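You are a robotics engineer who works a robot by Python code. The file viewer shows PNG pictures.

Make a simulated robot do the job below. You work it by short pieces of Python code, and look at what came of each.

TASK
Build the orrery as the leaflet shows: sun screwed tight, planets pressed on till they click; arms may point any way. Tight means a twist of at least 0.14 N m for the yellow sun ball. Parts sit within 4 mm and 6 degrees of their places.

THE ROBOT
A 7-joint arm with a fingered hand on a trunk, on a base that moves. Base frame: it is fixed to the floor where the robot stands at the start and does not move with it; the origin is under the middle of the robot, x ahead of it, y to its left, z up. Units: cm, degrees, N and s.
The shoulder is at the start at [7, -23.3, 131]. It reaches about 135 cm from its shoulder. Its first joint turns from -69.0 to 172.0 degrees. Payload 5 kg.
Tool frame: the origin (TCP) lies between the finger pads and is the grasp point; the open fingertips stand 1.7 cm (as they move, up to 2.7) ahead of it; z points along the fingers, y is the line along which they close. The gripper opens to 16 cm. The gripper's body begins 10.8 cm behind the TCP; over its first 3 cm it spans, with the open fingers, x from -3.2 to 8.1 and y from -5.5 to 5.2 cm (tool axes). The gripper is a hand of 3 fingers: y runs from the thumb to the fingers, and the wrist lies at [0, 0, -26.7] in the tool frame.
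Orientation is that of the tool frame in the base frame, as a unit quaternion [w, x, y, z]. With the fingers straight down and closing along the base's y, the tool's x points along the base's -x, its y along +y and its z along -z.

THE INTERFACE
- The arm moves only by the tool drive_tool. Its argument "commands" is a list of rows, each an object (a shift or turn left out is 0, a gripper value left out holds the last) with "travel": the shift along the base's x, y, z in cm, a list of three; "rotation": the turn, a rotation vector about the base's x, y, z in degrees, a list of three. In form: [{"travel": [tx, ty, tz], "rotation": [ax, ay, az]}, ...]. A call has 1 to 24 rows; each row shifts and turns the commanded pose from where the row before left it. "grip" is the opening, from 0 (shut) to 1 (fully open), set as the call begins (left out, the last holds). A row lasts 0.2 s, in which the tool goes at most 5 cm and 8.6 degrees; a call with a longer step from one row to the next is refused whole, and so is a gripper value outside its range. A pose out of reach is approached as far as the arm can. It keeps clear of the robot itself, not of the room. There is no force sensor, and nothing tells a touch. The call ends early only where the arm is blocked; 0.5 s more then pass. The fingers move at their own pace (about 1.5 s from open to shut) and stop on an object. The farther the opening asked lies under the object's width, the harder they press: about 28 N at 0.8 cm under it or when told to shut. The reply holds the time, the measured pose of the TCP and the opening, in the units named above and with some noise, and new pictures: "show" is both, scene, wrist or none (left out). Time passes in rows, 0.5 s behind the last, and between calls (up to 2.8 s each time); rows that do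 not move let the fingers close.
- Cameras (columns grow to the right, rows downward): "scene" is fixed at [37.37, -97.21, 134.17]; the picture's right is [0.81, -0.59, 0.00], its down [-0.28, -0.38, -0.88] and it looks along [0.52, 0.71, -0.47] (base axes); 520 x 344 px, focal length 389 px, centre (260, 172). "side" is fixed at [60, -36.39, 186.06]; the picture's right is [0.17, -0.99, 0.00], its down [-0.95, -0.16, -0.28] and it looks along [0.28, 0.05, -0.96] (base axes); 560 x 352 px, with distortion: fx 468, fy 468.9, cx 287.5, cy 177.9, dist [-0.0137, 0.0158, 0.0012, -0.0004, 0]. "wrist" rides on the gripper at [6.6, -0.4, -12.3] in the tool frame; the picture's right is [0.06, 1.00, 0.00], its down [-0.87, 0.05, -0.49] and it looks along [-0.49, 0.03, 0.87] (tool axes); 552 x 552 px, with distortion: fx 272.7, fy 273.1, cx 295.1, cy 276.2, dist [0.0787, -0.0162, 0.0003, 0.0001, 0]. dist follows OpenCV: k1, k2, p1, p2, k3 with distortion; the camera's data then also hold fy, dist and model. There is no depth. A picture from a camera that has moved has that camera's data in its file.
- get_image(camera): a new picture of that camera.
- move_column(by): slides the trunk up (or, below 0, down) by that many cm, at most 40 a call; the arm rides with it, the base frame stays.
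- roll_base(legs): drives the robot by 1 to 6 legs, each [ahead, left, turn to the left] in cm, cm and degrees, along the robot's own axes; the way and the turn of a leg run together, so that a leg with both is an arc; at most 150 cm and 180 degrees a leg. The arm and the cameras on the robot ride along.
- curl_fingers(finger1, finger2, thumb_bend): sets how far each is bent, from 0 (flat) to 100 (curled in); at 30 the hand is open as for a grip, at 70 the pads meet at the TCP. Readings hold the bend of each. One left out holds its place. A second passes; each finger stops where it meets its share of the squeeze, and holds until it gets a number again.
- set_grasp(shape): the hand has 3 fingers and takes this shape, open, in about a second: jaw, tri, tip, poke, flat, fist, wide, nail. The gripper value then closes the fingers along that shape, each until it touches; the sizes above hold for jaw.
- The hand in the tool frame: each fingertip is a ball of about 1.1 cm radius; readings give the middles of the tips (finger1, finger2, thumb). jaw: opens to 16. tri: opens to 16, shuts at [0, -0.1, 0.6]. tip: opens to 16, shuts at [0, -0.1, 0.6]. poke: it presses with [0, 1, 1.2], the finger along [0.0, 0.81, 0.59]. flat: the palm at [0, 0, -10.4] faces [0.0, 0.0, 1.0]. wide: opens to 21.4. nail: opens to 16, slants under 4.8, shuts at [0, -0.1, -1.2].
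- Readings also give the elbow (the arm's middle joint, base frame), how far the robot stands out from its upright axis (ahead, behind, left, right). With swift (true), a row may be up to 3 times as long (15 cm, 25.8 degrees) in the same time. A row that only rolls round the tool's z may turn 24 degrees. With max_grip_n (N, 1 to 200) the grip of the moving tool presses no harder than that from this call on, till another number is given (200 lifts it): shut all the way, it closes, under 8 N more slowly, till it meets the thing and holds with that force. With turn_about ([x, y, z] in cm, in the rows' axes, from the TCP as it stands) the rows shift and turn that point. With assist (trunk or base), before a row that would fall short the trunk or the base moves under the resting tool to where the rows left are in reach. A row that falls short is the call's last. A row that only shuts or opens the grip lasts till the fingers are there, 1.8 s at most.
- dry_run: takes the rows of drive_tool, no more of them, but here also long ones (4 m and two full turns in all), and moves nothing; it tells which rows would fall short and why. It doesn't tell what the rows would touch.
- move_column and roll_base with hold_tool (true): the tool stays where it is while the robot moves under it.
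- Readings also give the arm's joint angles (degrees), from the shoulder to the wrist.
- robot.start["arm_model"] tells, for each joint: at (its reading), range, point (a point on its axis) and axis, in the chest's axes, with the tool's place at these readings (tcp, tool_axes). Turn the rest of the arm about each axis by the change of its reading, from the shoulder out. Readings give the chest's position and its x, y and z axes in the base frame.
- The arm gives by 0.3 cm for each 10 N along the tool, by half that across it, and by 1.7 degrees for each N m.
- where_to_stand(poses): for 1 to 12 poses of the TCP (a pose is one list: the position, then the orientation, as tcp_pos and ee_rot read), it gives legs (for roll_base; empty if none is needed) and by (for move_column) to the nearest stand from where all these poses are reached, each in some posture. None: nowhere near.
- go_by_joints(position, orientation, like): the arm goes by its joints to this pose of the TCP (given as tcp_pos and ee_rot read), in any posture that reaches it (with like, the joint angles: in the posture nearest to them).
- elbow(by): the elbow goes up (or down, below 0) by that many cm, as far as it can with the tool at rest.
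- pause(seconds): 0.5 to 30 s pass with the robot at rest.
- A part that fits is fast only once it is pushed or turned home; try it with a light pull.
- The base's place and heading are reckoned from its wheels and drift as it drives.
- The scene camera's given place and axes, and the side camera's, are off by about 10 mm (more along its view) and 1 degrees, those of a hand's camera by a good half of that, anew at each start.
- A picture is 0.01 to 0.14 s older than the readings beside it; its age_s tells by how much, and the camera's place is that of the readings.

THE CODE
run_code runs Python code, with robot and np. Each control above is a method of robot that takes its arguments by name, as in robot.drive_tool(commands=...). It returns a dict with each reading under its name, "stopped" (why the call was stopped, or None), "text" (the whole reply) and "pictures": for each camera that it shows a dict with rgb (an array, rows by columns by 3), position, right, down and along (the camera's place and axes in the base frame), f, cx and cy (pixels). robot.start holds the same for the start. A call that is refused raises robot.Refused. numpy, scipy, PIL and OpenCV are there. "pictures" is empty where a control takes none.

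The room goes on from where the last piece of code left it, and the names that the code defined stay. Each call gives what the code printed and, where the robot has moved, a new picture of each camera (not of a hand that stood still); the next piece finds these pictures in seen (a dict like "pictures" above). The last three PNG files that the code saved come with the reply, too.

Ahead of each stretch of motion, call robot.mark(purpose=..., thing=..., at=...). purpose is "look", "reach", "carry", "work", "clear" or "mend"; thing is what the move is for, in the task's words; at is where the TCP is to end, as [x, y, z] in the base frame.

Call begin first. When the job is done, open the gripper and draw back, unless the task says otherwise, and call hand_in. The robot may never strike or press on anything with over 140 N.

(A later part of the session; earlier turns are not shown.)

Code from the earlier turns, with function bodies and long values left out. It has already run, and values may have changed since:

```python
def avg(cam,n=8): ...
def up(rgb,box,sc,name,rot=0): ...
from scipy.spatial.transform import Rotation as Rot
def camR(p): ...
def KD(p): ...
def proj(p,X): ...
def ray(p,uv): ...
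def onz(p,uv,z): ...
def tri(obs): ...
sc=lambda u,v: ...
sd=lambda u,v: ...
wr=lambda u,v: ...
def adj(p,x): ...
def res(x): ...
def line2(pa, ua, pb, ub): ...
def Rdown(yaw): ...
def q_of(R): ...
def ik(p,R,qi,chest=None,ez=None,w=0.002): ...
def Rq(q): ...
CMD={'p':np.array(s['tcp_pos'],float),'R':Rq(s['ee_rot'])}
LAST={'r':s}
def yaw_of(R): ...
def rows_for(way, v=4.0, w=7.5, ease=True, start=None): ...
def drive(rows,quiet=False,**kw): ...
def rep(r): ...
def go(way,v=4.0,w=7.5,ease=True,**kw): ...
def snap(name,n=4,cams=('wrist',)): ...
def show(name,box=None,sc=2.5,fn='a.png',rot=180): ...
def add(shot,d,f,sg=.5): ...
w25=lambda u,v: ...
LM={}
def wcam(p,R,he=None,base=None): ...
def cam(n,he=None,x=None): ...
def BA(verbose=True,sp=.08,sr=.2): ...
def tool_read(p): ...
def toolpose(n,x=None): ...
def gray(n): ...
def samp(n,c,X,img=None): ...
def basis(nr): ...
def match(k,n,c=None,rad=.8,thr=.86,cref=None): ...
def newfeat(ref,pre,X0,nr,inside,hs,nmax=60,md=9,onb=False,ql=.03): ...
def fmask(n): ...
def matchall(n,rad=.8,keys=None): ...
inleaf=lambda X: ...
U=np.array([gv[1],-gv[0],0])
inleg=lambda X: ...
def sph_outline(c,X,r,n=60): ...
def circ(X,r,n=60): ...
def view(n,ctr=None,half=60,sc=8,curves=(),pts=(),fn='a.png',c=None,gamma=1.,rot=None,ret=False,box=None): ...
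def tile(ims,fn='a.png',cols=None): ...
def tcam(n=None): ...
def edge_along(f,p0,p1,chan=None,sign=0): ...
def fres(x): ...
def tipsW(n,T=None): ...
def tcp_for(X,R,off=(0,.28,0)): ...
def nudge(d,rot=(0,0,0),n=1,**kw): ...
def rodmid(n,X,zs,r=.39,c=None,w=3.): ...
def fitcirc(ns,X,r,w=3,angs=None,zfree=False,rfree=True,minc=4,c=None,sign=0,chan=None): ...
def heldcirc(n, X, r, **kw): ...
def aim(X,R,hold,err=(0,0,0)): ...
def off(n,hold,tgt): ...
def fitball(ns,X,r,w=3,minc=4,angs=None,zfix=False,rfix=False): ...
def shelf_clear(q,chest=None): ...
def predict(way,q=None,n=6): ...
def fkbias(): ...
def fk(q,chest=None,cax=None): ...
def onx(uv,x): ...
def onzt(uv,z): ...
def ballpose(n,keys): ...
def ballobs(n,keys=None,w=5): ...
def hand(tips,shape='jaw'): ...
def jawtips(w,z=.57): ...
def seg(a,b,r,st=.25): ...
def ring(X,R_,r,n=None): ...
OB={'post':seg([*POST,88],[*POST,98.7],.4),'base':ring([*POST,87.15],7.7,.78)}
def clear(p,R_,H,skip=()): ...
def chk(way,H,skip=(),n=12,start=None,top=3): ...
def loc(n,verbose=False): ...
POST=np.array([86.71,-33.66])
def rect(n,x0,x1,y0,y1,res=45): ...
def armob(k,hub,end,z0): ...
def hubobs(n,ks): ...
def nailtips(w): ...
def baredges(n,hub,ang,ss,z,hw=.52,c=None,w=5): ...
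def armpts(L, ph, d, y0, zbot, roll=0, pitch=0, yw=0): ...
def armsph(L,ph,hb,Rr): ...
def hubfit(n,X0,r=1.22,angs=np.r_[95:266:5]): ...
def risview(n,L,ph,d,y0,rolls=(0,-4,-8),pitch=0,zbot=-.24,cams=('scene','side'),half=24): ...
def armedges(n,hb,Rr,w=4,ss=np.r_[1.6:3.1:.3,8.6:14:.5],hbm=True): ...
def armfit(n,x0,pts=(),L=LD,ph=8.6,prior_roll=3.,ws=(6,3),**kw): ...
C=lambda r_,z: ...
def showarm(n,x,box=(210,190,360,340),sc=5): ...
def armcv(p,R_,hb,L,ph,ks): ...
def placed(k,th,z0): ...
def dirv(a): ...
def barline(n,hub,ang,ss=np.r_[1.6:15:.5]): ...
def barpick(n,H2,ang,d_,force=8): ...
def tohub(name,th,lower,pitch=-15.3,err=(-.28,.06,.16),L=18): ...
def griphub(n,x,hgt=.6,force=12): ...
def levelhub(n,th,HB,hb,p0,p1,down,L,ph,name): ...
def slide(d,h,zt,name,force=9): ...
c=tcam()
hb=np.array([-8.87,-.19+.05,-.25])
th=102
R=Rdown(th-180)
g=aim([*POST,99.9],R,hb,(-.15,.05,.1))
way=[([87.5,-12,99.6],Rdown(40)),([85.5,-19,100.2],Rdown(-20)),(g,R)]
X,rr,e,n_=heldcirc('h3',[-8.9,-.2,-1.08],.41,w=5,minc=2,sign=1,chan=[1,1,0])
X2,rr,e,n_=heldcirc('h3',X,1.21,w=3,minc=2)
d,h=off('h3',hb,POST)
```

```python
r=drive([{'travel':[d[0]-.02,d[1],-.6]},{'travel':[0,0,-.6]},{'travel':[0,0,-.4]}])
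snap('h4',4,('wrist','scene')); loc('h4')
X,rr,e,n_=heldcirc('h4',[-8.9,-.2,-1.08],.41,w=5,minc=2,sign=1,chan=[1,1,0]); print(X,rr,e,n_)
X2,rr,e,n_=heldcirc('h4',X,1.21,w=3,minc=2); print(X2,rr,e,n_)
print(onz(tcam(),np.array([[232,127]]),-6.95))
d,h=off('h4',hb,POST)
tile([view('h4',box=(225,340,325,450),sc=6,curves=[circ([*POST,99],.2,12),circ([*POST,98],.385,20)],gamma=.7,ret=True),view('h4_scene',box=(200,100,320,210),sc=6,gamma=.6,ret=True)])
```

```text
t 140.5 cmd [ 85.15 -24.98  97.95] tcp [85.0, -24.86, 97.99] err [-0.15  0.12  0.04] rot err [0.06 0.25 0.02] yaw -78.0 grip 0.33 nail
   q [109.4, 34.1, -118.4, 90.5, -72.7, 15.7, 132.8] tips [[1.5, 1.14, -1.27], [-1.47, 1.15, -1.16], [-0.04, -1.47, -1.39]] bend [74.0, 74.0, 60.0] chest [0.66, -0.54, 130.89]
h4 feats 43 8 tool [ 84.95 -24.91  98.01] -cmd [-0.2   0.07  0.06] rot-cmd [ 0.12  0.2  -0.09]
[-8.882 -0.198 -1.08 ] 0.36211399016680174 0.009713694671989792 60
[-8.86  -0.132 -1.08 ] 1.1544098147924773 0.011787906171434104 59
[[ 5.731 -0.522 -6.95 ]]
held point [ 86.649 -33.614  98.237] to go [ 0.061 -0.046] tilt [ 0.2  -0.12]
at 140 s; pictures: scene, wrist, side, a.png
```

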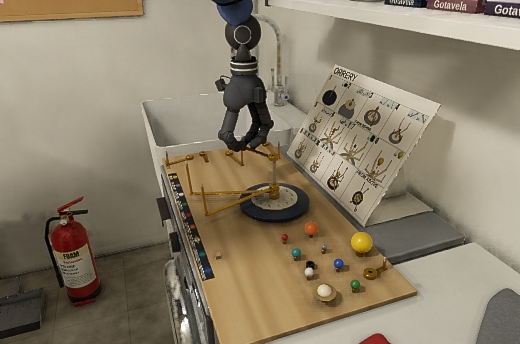

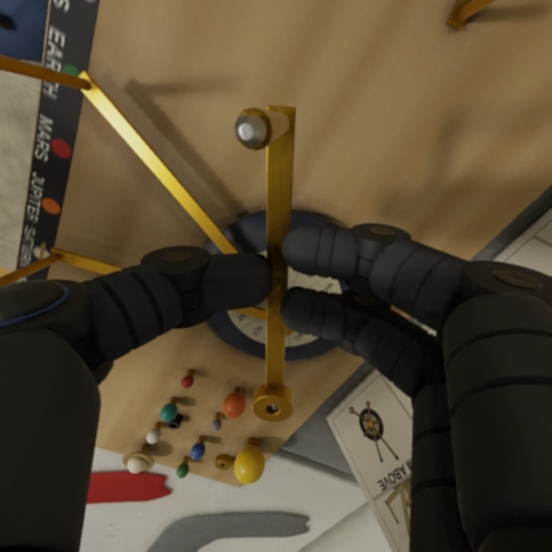

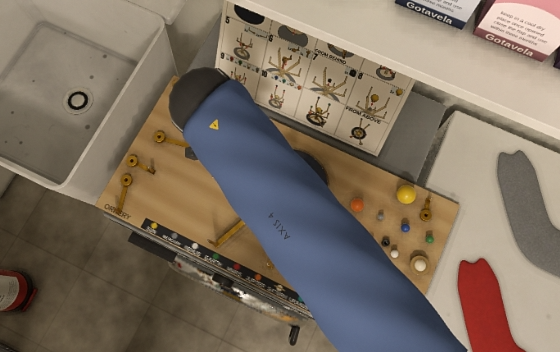

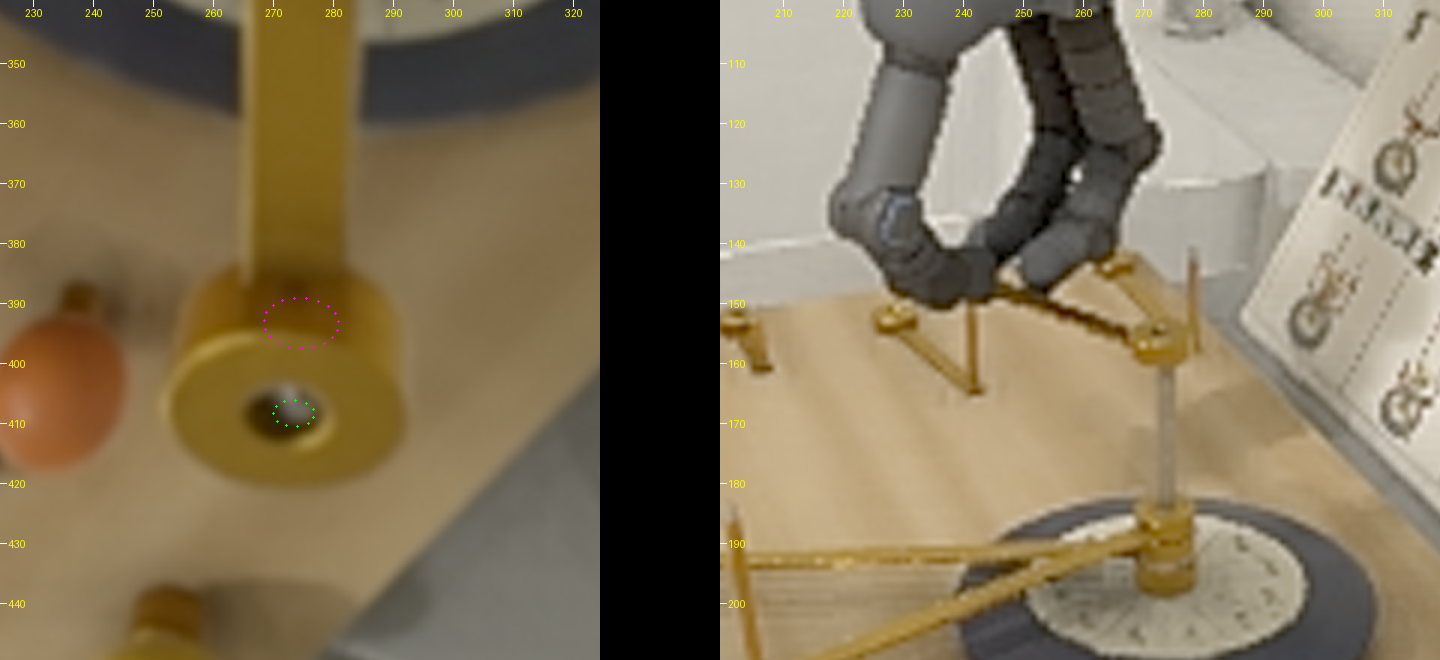

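```python
r=drive([{'travel':[.06,-.05,-.1]},{'travel':[0,0,-.2]},{'travel':[0,0,-.2]},{'travel':[0,0,-.2]}])
snap('h5',4,('wrist','scene')); loc('h5')
d,h=off('h5',hb,POST)
tile([view('h5',box=(225,340,325,450),sc=6,c=tcam(),curves=[circ([-8.88,-.2,-1.08],.41,20),circ([-8.88,-.2,-1.08],1.21,40)],gamma=.7,ret=True),view('h5_scene',box=(200,100,320,210),sc=6,gamma=.6,ret=True)])
```

```text
t 141.5 cmd [ 85.21 -25.03  97.25] tcp [85.04, -24.87, 97.33] err [-0.17  0.16  0.08] rot err [-0.03  0.32 -0.14] yaw -78.1 grip 0.32 nail
   q [108.9, 34.0, -118.4, 90.2, -72.5, 15.4, 132.8] tips [[1.48, 1.12, -1.06], [-1.47, 1.15, -1.16], [-0.04, -1.46, -1.42]] bend [74.0, 74.0, 86.0] chest [0.67, -0.51, 130.89]
h5 feats 43 8 tool [ 85.09 -24.98  97.32] -cmd [-0.13  0.05  0.07] rot-cmd [ 0.07  0.21 -0.15]
held point [ 86.771 -33.686  97.549] to go [-0.061  0.026] tilt [ 0.21 -0.07]
at 142 s; pictures: scene, wrist, side, a.png
```

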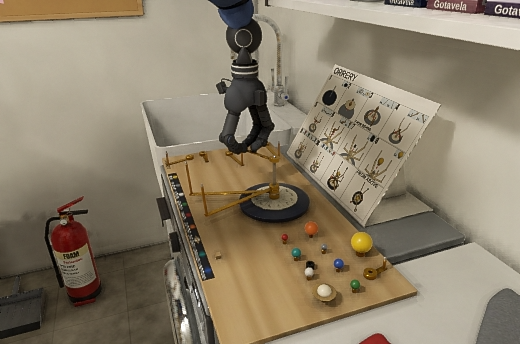

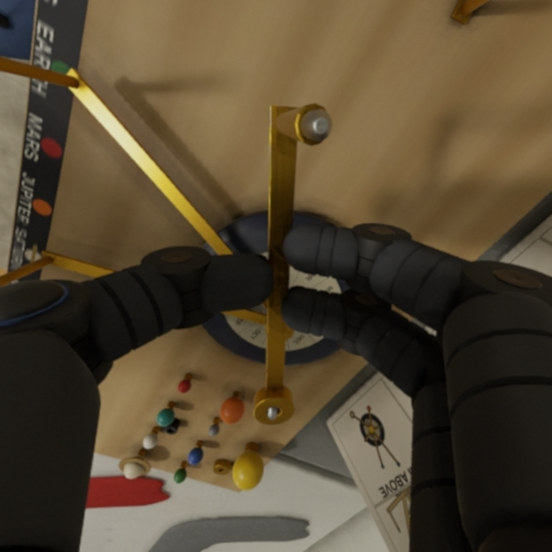

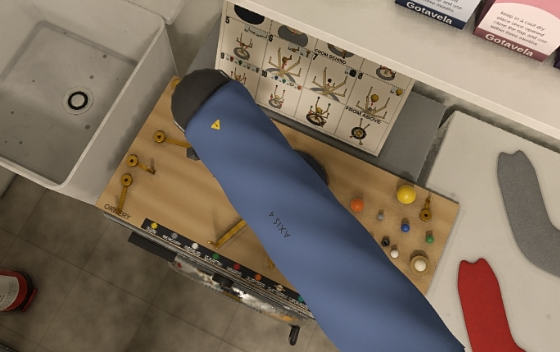

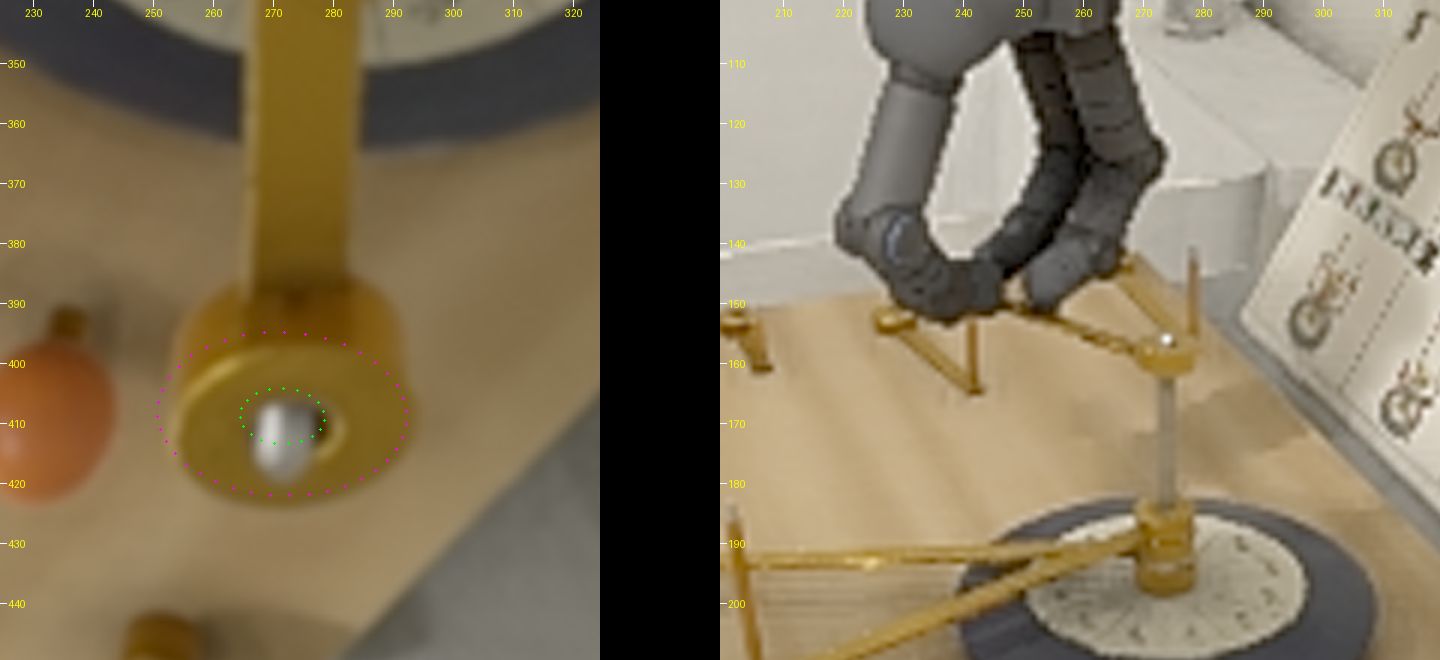

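```python
print(onz(tcam(),np.array([[320,125]]),-6.95))
r=drive([{'travel':[-.10,.015,0]},{'travel':[0,0,0]}])
snap('h6',4,('wrist','scene')); loc('h6')
d,h=off('h6',hb,POST)
tile([view('h6',box=(225,340,325,450),sc=6,c=tcam(),curves=[circ([-8.88,-.2,-1.08],.41,20),circ([-8.88,-.2,-1.08],1.21,40)],gamma=.7,ret=True),view('h6_scene',box=(200,100,320,210),sc=6,gamma=.6,ret=True)])
```

```text
[[ 5.833  0.708 -6.95 ]]
t 142.3 cmd [ 85.11 -25.01  97.25] tcp [85.07, -25.05, 97.32] err [-0.04 -0.04  0.07] rot err [0.06 0.25 0.02] yaw -78.0 grip 0.27 nail
   q [108.9, 34.1, -118.4, 90.4, -72.5, 15.4, 132.8] tips [[1.48, 1.12, -1.06], [-1.47, 1.15, -1.16], [-0.08, -1.51, -1.44]] bend [74.0, 74.0, 60.0] chest [0.68, -0.52, 130.89]
h6 feats 39 8 tool [ 84.99 -24.98  97.35] -cmd [-0.12  0.03  0.1 ] rot-cmd [ 0.08  0.18 -0.07]
held point [ 86.691 -33.683  97.579] to go [0.019 0.023] tilt [ 0.18 -0.08]
at 142 s; pictures: scene, wrist, side, a.png
```

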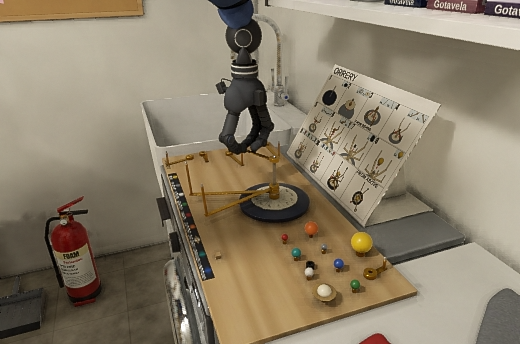

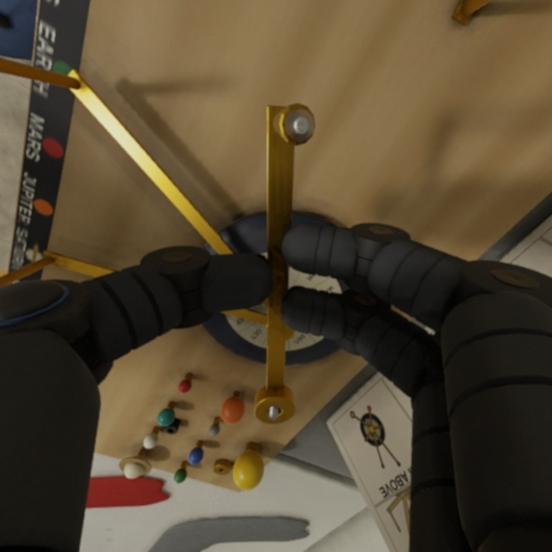

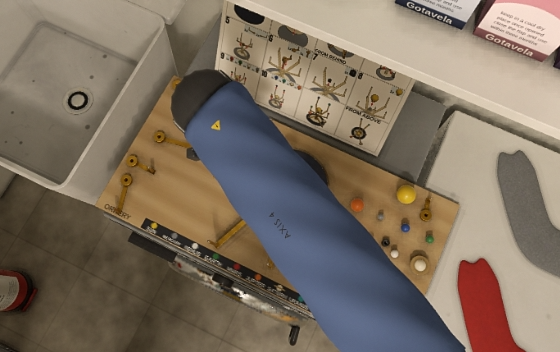

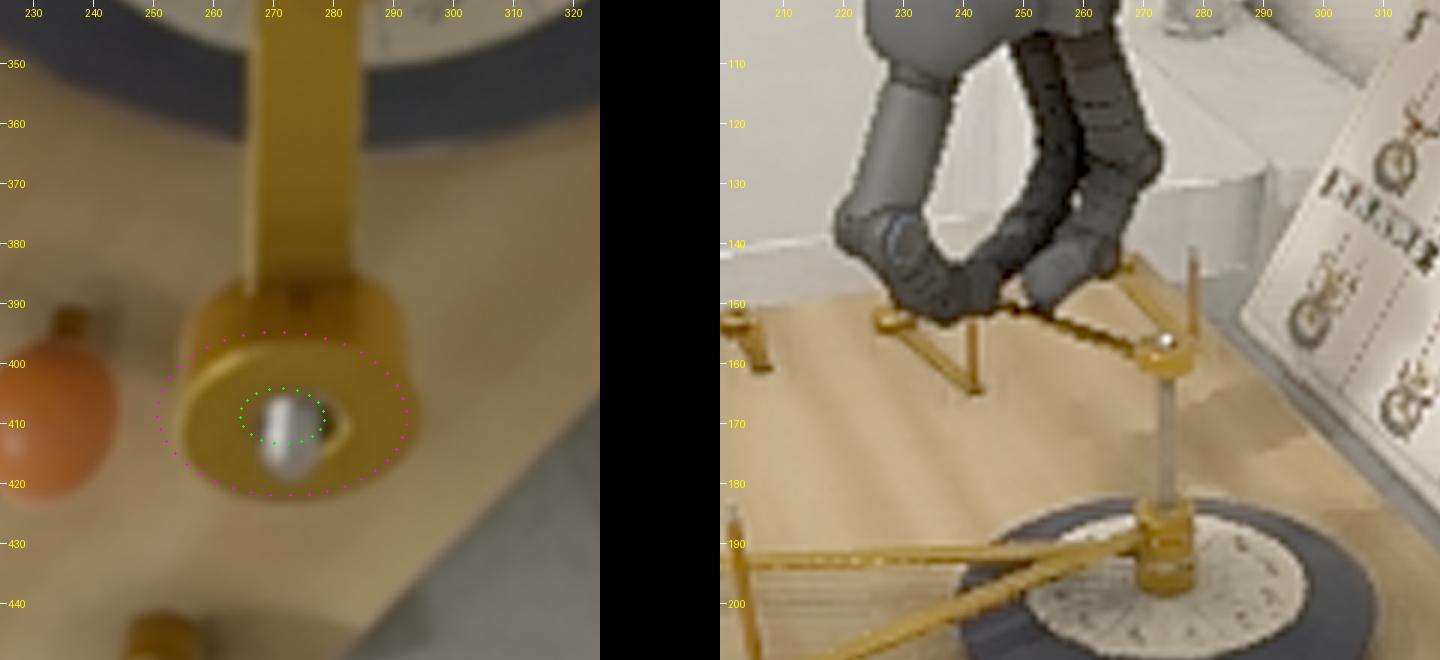

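```python
r=drive([{'travel':[-.05,0,-.15]},{'travel':[0,0,-.25]},{'travel':[0,0,-.25]}])
def chkbar(n,uvc=[-8.88,-.2,-1.08]):
    snap(n,4,('wrist','scene')); loc(n)
    d,h=off(n,hb,POST)
    tile([view(n,box=(225,340,325,450),sc=6,c=tcam(),curves=[circ(uvc,.41,20),circ(uvc,1.21,40)],gamma=.7,ret=True),view(n+'_scene',box=(200,100,320,210),sc=6,gamma=.6,ret=True)])
    return d,h
d,h=chkbar('h7')
```

```text
t 143.1 cmd [ 85.06 -25.01  96.6 ] tcp [84.89, -25.03, 96.65] err [-0.17 -0.02  0.05] rot err [0.06 0.25 0.18] yaw -77.8 grip 0.24 nail
   q [108.5, 34.1, -118.4, 90.5, -72.2, 14.9, 132.8] tips [[1.53, 0.97, -1.09], [-1.47, 1.15, -1.16], [-0.08, -1.51, -1.44]] bend [74.0, 74.0, 60.0] chest [0.69, -0.54, 130.89]
h7 feats 42 8 tool [ 84.92 -24.99  96.7 ] -cmd [-0.15  0.02  0.1 ] rot-cmd [-0.01  0.18  0.06]
held point [ 86.635 -33.691  96.943] to go [0.075 0.031] tilt [0.18 0.01]
at 143 s; pictures: scene, wrist, side, a.png
```

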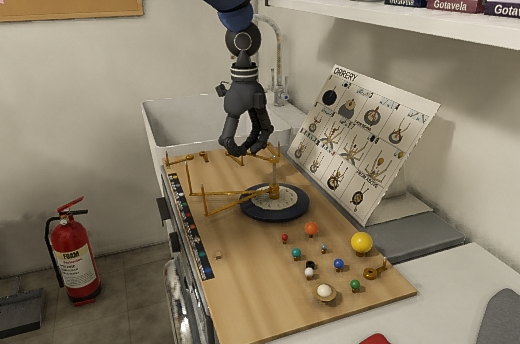

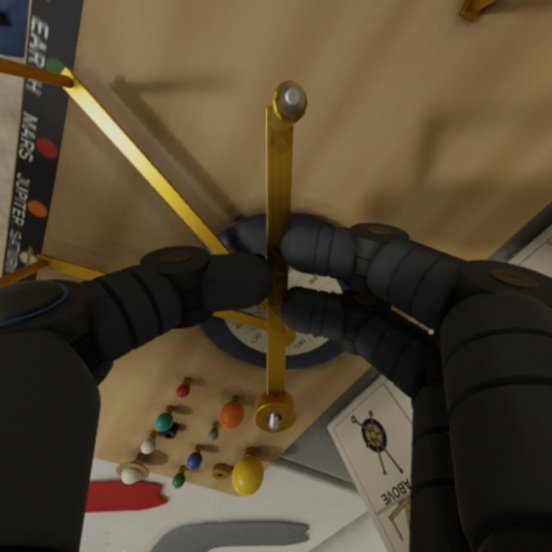

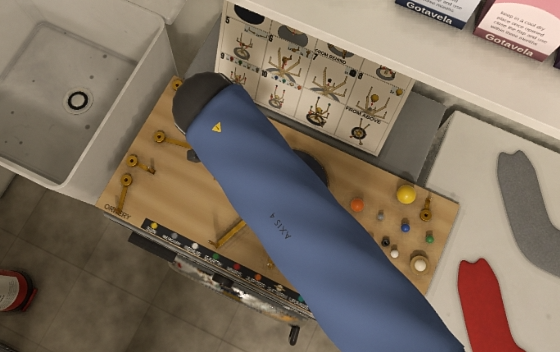

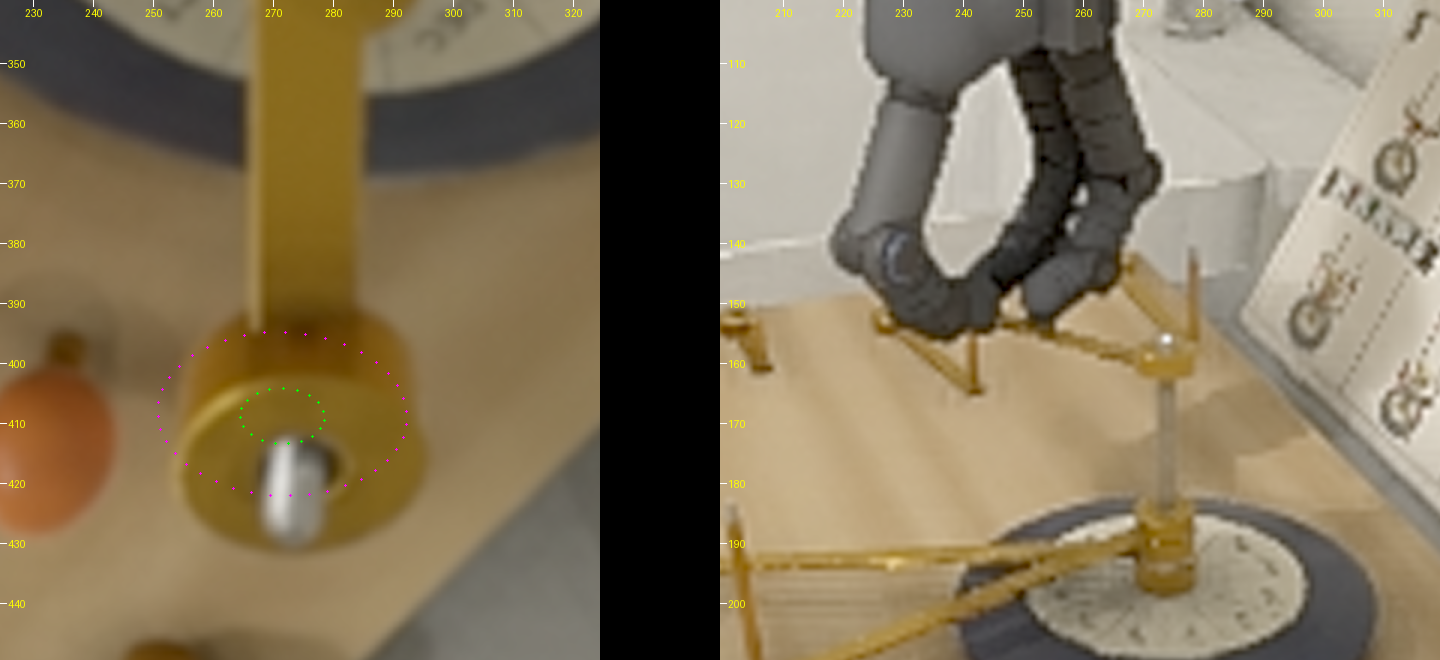

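```python
def tohub2(name,th,zh,pitch,L,err=(-.18,.04,.12),lower=0):
    HB=np.array([*POST,zh])-.02*dirv(th); Rg=Rdown(th-180)*Rot.from_euler('y',pitch,degrees=True)
    g=aim(HB+Rg.apply([0,0,-.6]),Rg,[0,.28,-1.2],err)
    if lower>0: drive([{'travel':[0,0,-lower/2]}]*2,quiet=True)
    r=drive([{'travel':[0,0,0]}]*2+rows_for([(g,Rg)],v=1.8,w=4),grip=3.7/16)
    snap(name,4,('wrist','scene')); loc(name)
    p,R_=toolpose(name); hb0=R_.inv().apply(HB-p)
    x,e,m=armfit(name,[*hb0,0,0,0],ss=np.r_[1.6:min(12,L-1):.5],hbm=False); print(hb0,x,e,m,p+R_.apply(x[:3]))
    tile([showarm(name,x),view(name+'_scene',box=(180,110,320,215),sc=6,gamma=.6,ret=True)])
    return x
robot.mark(purpose='reach',thing='Saturn arm hub',at=[86.5,-33.6,96.9])
x=tohub2('h8',102,97.52,-5,14.55)
```

```text
t 146.2 cmd [ 86.63 -33.83  96.8 ] tcp [86.56, -33.67, 96.7] err [-0.07  0.16 -0.1 ] rot err [ 0.09  0.21 -0.06] yaw -78.0 grip 3.65 nail
   q [110.1, 36.6, -122.0, 87.6, -74.1, 12.7, 126.5] tips [[1.45, 2.85, -1.12], [-1.49, 2.93, -1.17], [0.0, -3.1, -1.29]] bend [65.0, 66.0, 51.0] chest [0.66, -0.59, 130.76]
h8 feats 7 6 tool [ 86.5  -33.67  96.84] -cmd [-0.14  0.16  0.04] rot-cmd [0.17 0.15 0.01]
[-0.115  0.21  -0.672] [-0.175  0.239 -0.539  0.522 -1.283 -1.868] 0.38747881884579893 72 [ 86.757 -33.743  97.393]
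at 146 s; pictures: scene, wrist, side, a.png
```

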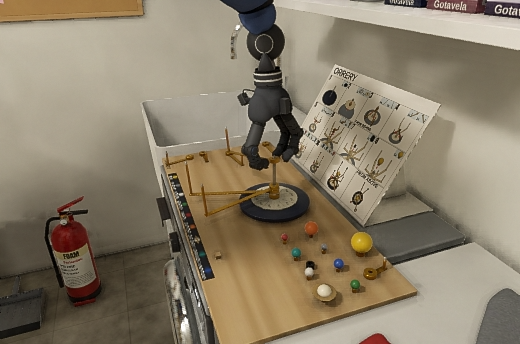

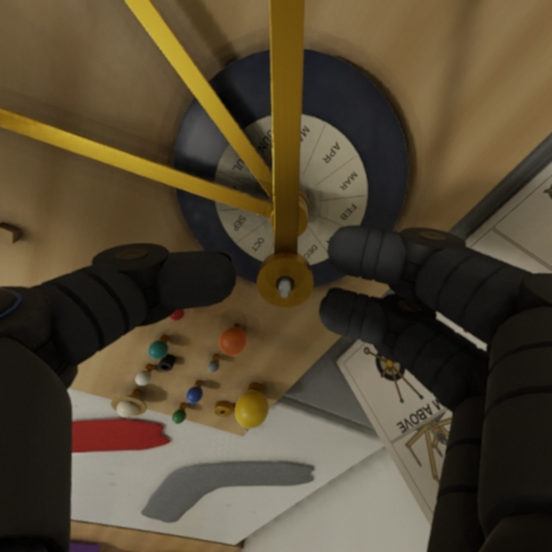

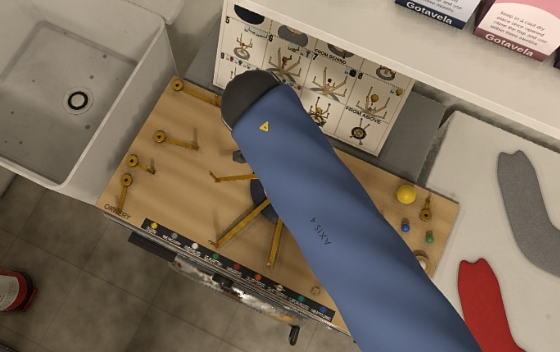

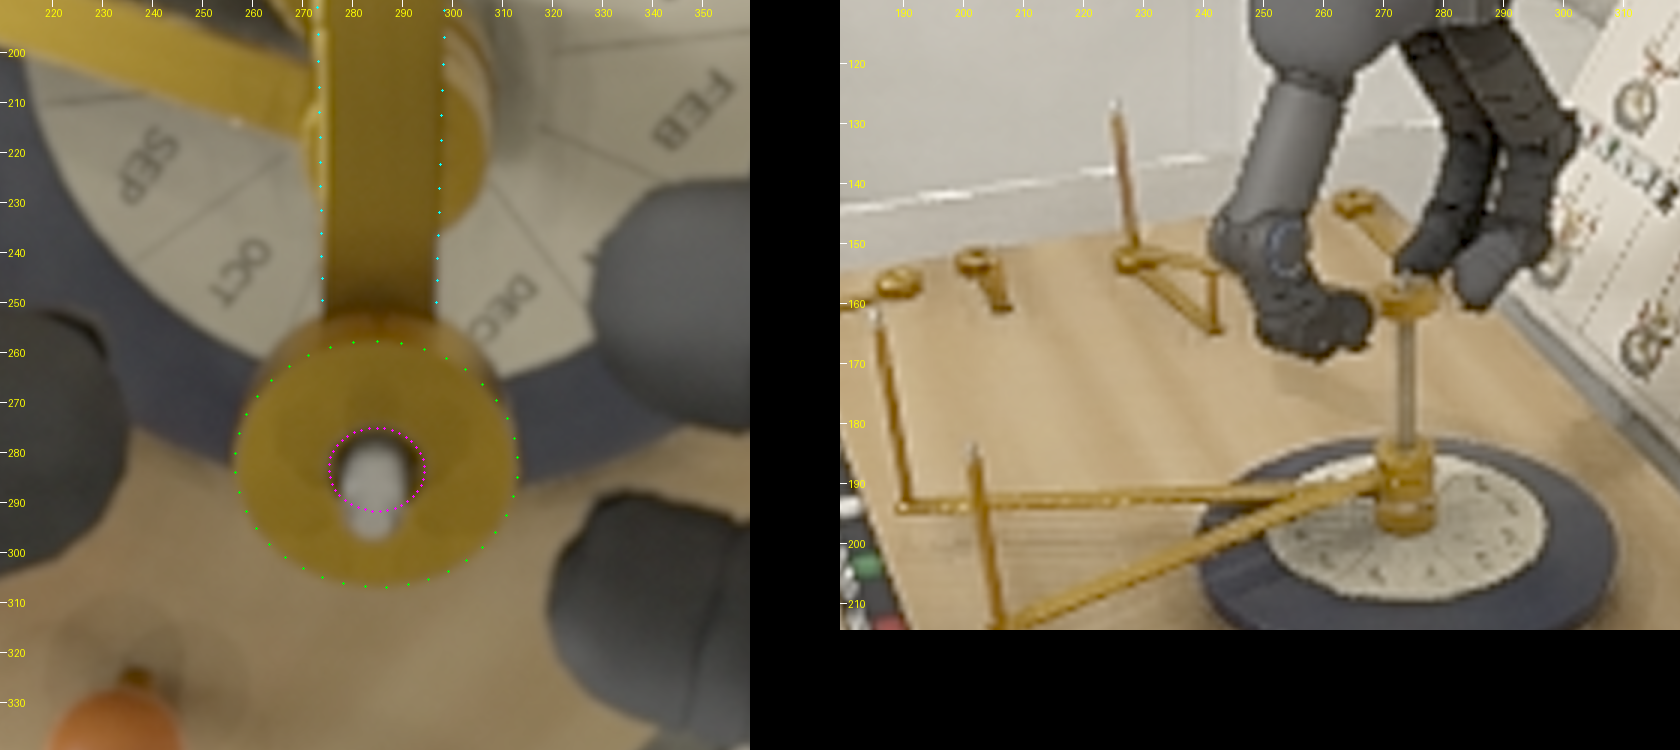

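```python
p,R_=toolpose('h8'); x[:3]=R_.inv().apply(np.array([*POST,97.47])-p); print(x)
robot.mark(purpose='work',thing='Saturn arm',at=[86.5,-33.6,90.8])
HB,hb=griphub('h8',x)
d,h=levelhub('h8c',102,HB,hb,-5,1.0,(.3,.5,.6),14.55,6.7,'h9')
```

```text
[-0.091  0.21  -0.624  0.522 -1.283 -1.868]
shift [-0.048 -0.087  0.03 ]
t 149.3 cmd [ 86.58 -33.92  96.83] tcp [86.44, -33.83, 96.79] err [-0.14  0.09 -0.04] rot err [ 0.09  0.21 -0.06] yaw -78.0 grip 1.17 nail
   q [110.2, 36.7, -122.0, 87.7, -74.1, 12.7, 126.5] tips [[1.46, 1.56, -1.2], [-1.49, 1.57, -1.15], [0.05, -1.89, -1.27]] bend [72.0, 73.0, 57.0] chest [0.69, -0.56, 130.76]
h8c feats 1 7 tool [ 86.52 -33.77  96.92] -cmd [-0.07  0.14  0.09] rot-cmd [ 0.16  0.22 -0.1 ]
hub in tool [ 0.026  0.211 -0.555]
t 150.6 cmd [ 86.53 -33.86  95.43] tcp [86.36, -33.76, 95.43] err [-0.17  0.1   0.  ] rot err [-0.1  -0.03  0.02] yaw -78.0 grip 1.17 nail
   q [108.6, 38.8, -121.1, 86.5, -71.2, 15.9, 124.3] tips [[1.52, 1.54, -1.17], [-1.53, 1.38, -1.1], [0.11, -1.78, -1.39]] bend [73.0, 73.0, 57.0] chest [0.68, -0.54, 130.93]
h9 feats 2 8 tool [ 86.48 -33.72  95.61] -cmd [-0.05  0.14  0.19] rot-cmd [-0.07  0.1  -0.04]
held point [ 86.683 -33.659  96.17 ] to go [ 0.027 -0.001] tilt [ 0.3  -0.91]
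at 151 s; pictures: scene, wrist, side, a.png
```

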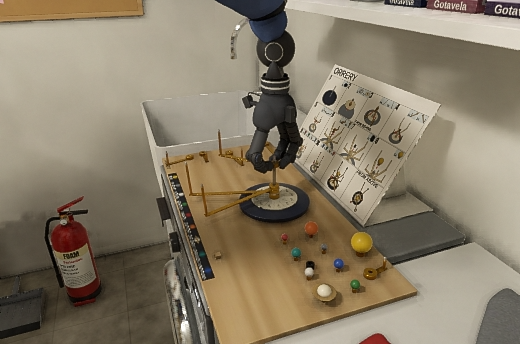

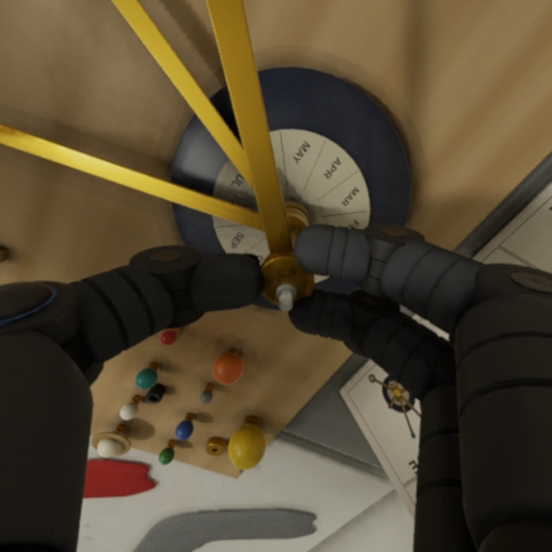

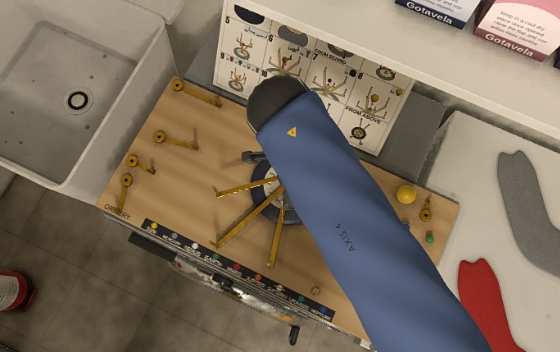

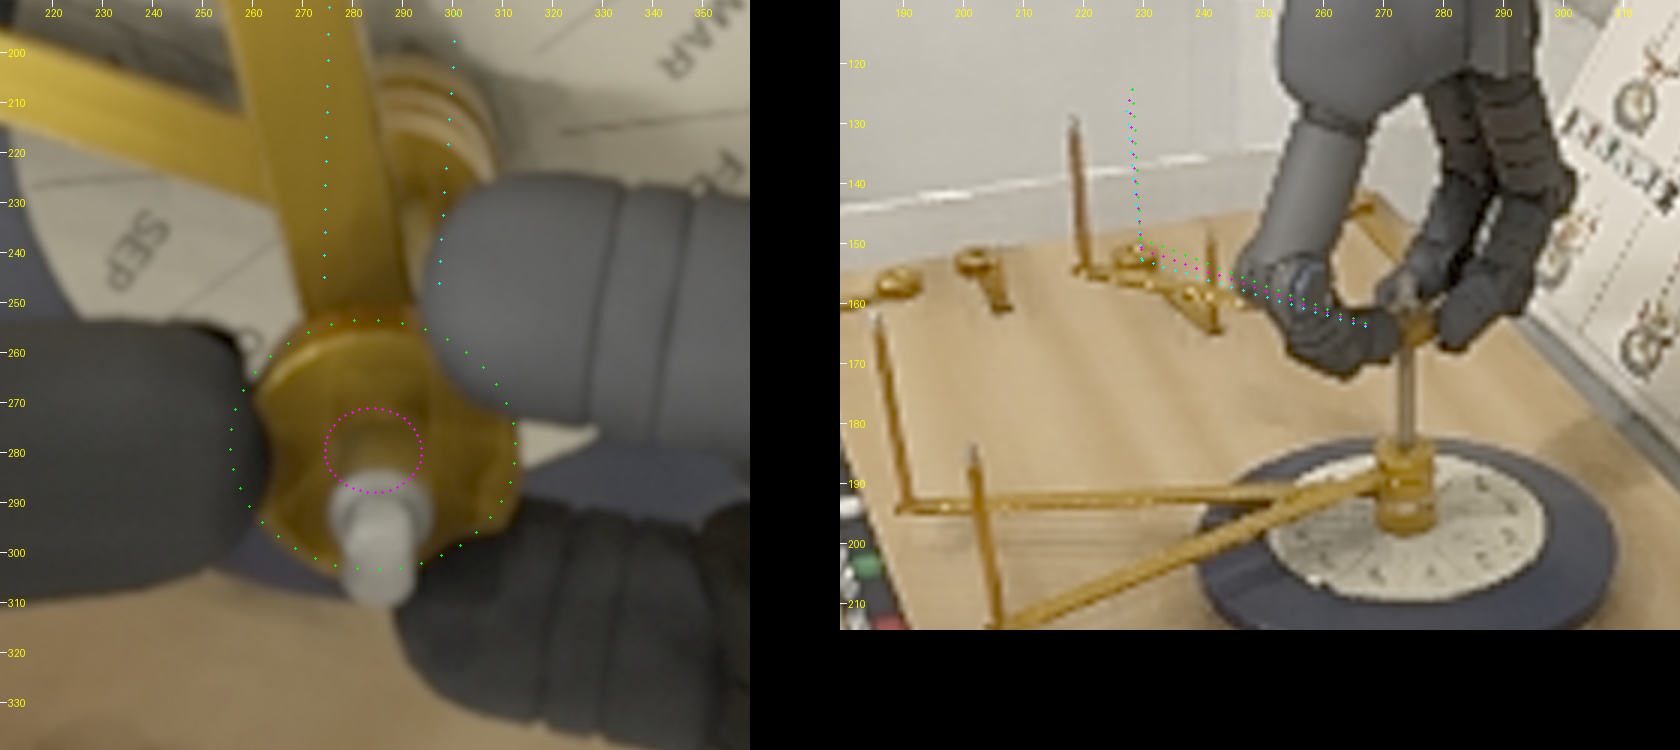

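```python
def slide2(d,h,zt,name,turn=0,force=9):
    dz=h[2]-zt; R0=CMD['R']; P0=CMD['p']+R0.apply(hb)+[d[0],d[1],0]
    R1=Rot.from_euler('z',turn,degrees=True)*R0
    way=[(P0+[0,0,-(dz-1.0)]-R1.apply(hb),R1)]
    rows=rows_for(way,v=1.3,w=4)+[{'travel':[0,0,-.5]},{'travel':[0,0,-.3]},{'travel':[0,0,-.2]}]
    r=drive(rows,max_grip_n=force)
    snap(name,4,('wrist','scene')); loc(name); return off(name,hb,POST)
d,h=slide2(d,h,91.22-.1,'h10',turn=-10)
tile([view('h10',box=(210,190,360,340),sc=5,gamma=.6,ret=True),view('h10_scene',box=(230,140,320,215),sc=10,gamma=.6,curves=[circ([*POST,z],1.21,24) for z in (89.5,92.08)],ret=True)])
```

```text
t 152.5 cmd [ 86.55 -33.83  90.38] tcp [86.39, -33.76, 90.88] err [-0.16  0.07  0.5 ] rot err [-0.19  0.14  0.11] yaw -87.9 grip 1.2 nail
   q [104.9, 38.7, -120.8, 85.6, -69.1, 13.6, 134.0] tips [[1.5, 1.46, -1.33], [-1.54, 1.4, -1.31], [-0.12, -1.97, -1.45]] bend [73.0, 73.0, 57.0] chest [0.55, -0.47, 130.75]
h10 feats 0 8 tool [ 86.57 -33.59  90.95] -cmd [0.02 0.24 0.58] rot-cmd [-0.14  0.23  0.01]
held point [ 86.783 -33.563  91.507] to go [-0.073 -0.097] tilt [ 0.27 -0.86]
at 152 s; pictures: scene, wrist, side, a.png
```

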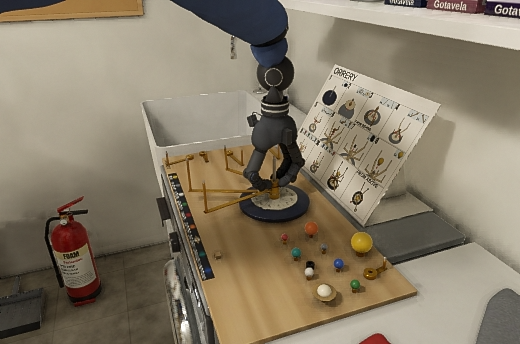

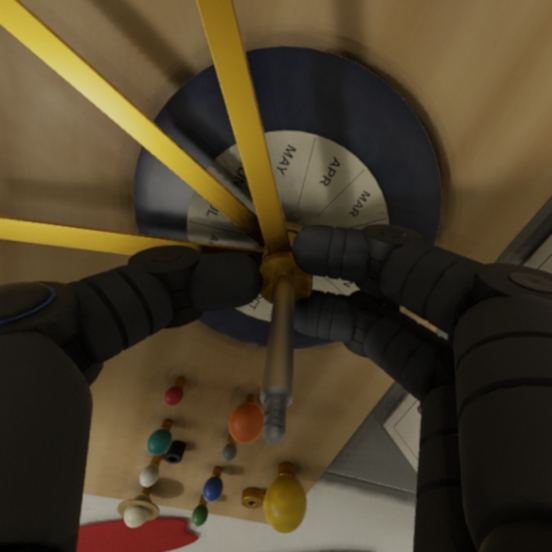

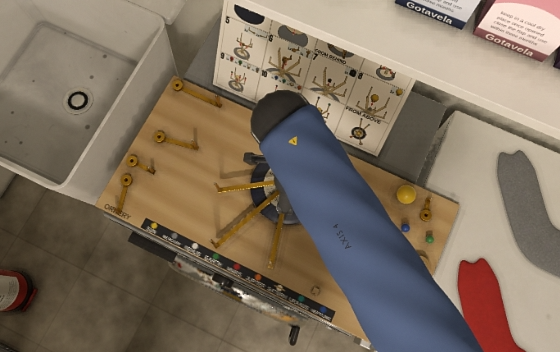

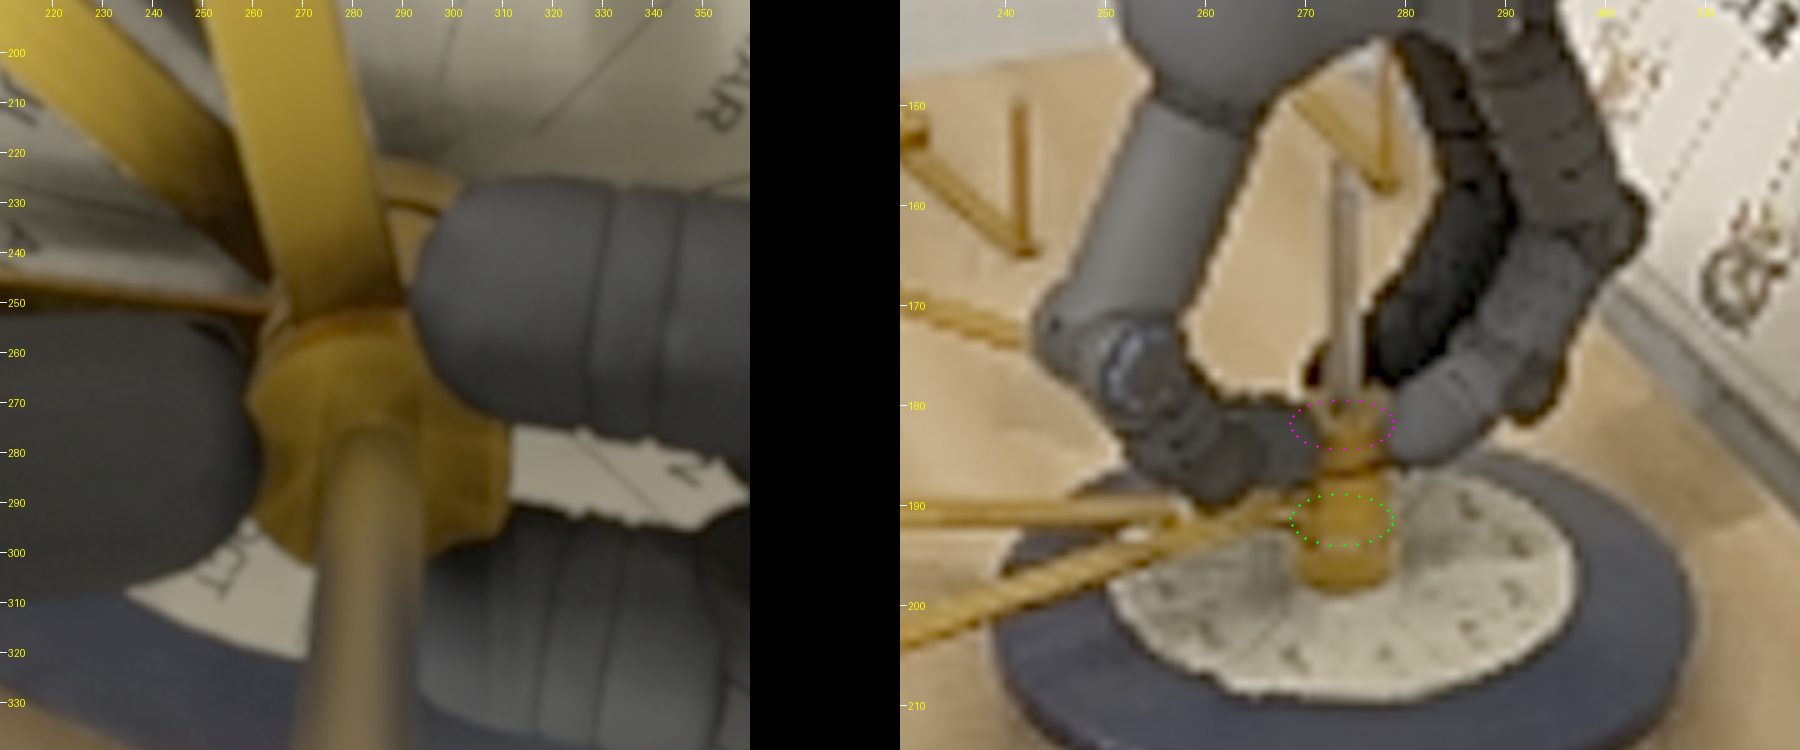

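```python
c=cam('h10'); P_=onz(c,np.array([[215,0],[240,120]]),91.7); print(P_, np.degrees(np.arctan2(*(P_[0,:2]-POST)[::-1])))
placed('F',105.5,91.22)
print(LM['lfBL'],LM['lfBR'],LM['cornerFL'],LM['cornerBR'],LM['hC'])
HC=LM['hC']; R=Rdown(-106.2)
g=aim([HC[0],HC[1],86.14],R,[0,.21,0],(-.15,.05,.15)); print(g)
way=[(CMD['p']+[0,0,10.6],CMD['R']),([94,-19,100.5],Rdown(-95)),([102,-7,94],Rdown(-103)),([g[0],g[1],90],R)]
H=hand(nailtips(3.7),'nail')
chk(way,H,skip=('armA','armD','armF')); predict(way+[(g,R)])
print(sorted([(round(v,2),k) for k,v in clear(g,R,H).items()])[:4])
```

```text
[[ 84.243 -25.193  91.7  ]
 [ 84.876 -27.927  91.7  ]] 106.24290033016781
[108.553 -11.935  85.68 ] [ 97.466 -52.297  85.51 ] [75.544  7.189 86.191] [ 88.995 -71.308  86.24 ] [106.296  -4.093  87.112]
[106.244  -4.084  85.99 ]
 -> [ 86.6 -33.8 101. ] [('post', 1.49), ('base', 4.7), ('risF', 8.06)]
 -> [ 94.  -19.  100.5] [('post', 2.88), ('risF', 5.4), ('risC', 10.54)]
 -> [102  -7  94] [('risC', 4.28), ('leaflet', 5.36), ('risE', 5.93)]
 -> [106.2  -4.1  90. ] [('armC', 3.41), ('leaflet', 4.17), ('risC', 5.38)]
[ 86.6 -33.8 101. ] -88 q [ 111.   39. -119.   86.  -75.   18.  133.] err 0.0 shelf 6.5
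[ 94.  -19.  100.5] -95 q [ 107.   23. -117.   72.  -76.   21.  143.] err 0.0 shelf 3.7
[102  -7  94] -103 q [  99.    5. -119.   46.  -75.   26.  145.] err 0.0 shelf 1.7
[106.2  -4.1  90. ] -106 q [  93.   -8. -136.   22.  -72.   44.  143.] err 0.0 shelf 0.7
[106.2  -4.1  86. ] -106 q [  90.   -9. -139.   20.  -69.   45.  144.] err 0.0 shelf 2.4
[(np.float64(0.72), 'armC'), (np.float64(4.84), 'armE'), (np.float64(8.6), 'risC'), (np.float64(9.74), 'risE')]
at 152 s; pictures: none, as the robot has not moved
```

```python
ch=np.array(LAST['r']['chest position'])
q=predict(way)
P_,_=fk(q,ch); print(np.c_[np.array(P_),np.array(P_)@U].round(1))
q=np.array(LAST['r']['joint angles']); P_,_=fk(q,ch); print(np.c_[np.array(P_),np.array(P_)@U].round(1))
sh=[np.array([u*U[:2][0]+v*.279,u*U[1]+v*.96,z]) for u in (103.8,) for v in np.arange(-40,40,1.) for z in (127.7,131.5)]
view('h10_scene',box=(150,0,520,230),sc=3,curves=[np.array(sh),np.array(P_[3:])],gamma=.8)
```

```text
[ 86.6 -33.8 101. ] -88 q [ 111.   39. -119.   86.  -75.   18.  133.] err 0.0 shelf 6.5
[ 94.  -19.  100.5] -95 q [ 107.   23. -117.   72.  -76.   21.  143.] err 0.0 shelf 3.7
[102  -7  94] -103 q [  99.    5. -119.   46.  -75.   26.  145.] err 0.0 shelf 1.7
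[106.2  -4.1  90. ] -106 q [  93.   -8. -136.   22.  -72.   44.  143.] err 0.0 shelf 0.7
[[  7.  -14.6 130.8  10.8]
 [  7.  -23.4 130.8  13.2]
 [ 23.6 -20.9 131.6  28.5]
 [ 62.8 -13.  130.5  64. ]
 [102.4   1.2 123.5  98. ]
 [106.2  -4.1 116.7 103.1]
 [106.2  -4.1 111.2 103.1]
 [106.2  -4.1  90.  103.2]]
[[  7.  -14.6 130.8  10.8]
 [  7.  -23.4 130.8  13.2]
 [ 19.7 -33.9 134.2  28.4]
 [ 52.4 -56.2 140.5  66. ]
 [ 85.  -32.4 127.   90.7]
 [ 86.6 -33.9 117.8  92.6]
 [ 86.6 -33.8 112.3  92.6]
 [ 86.6 -33.6  91.1  92.5]]
at 152 s; pictures: a.png
```

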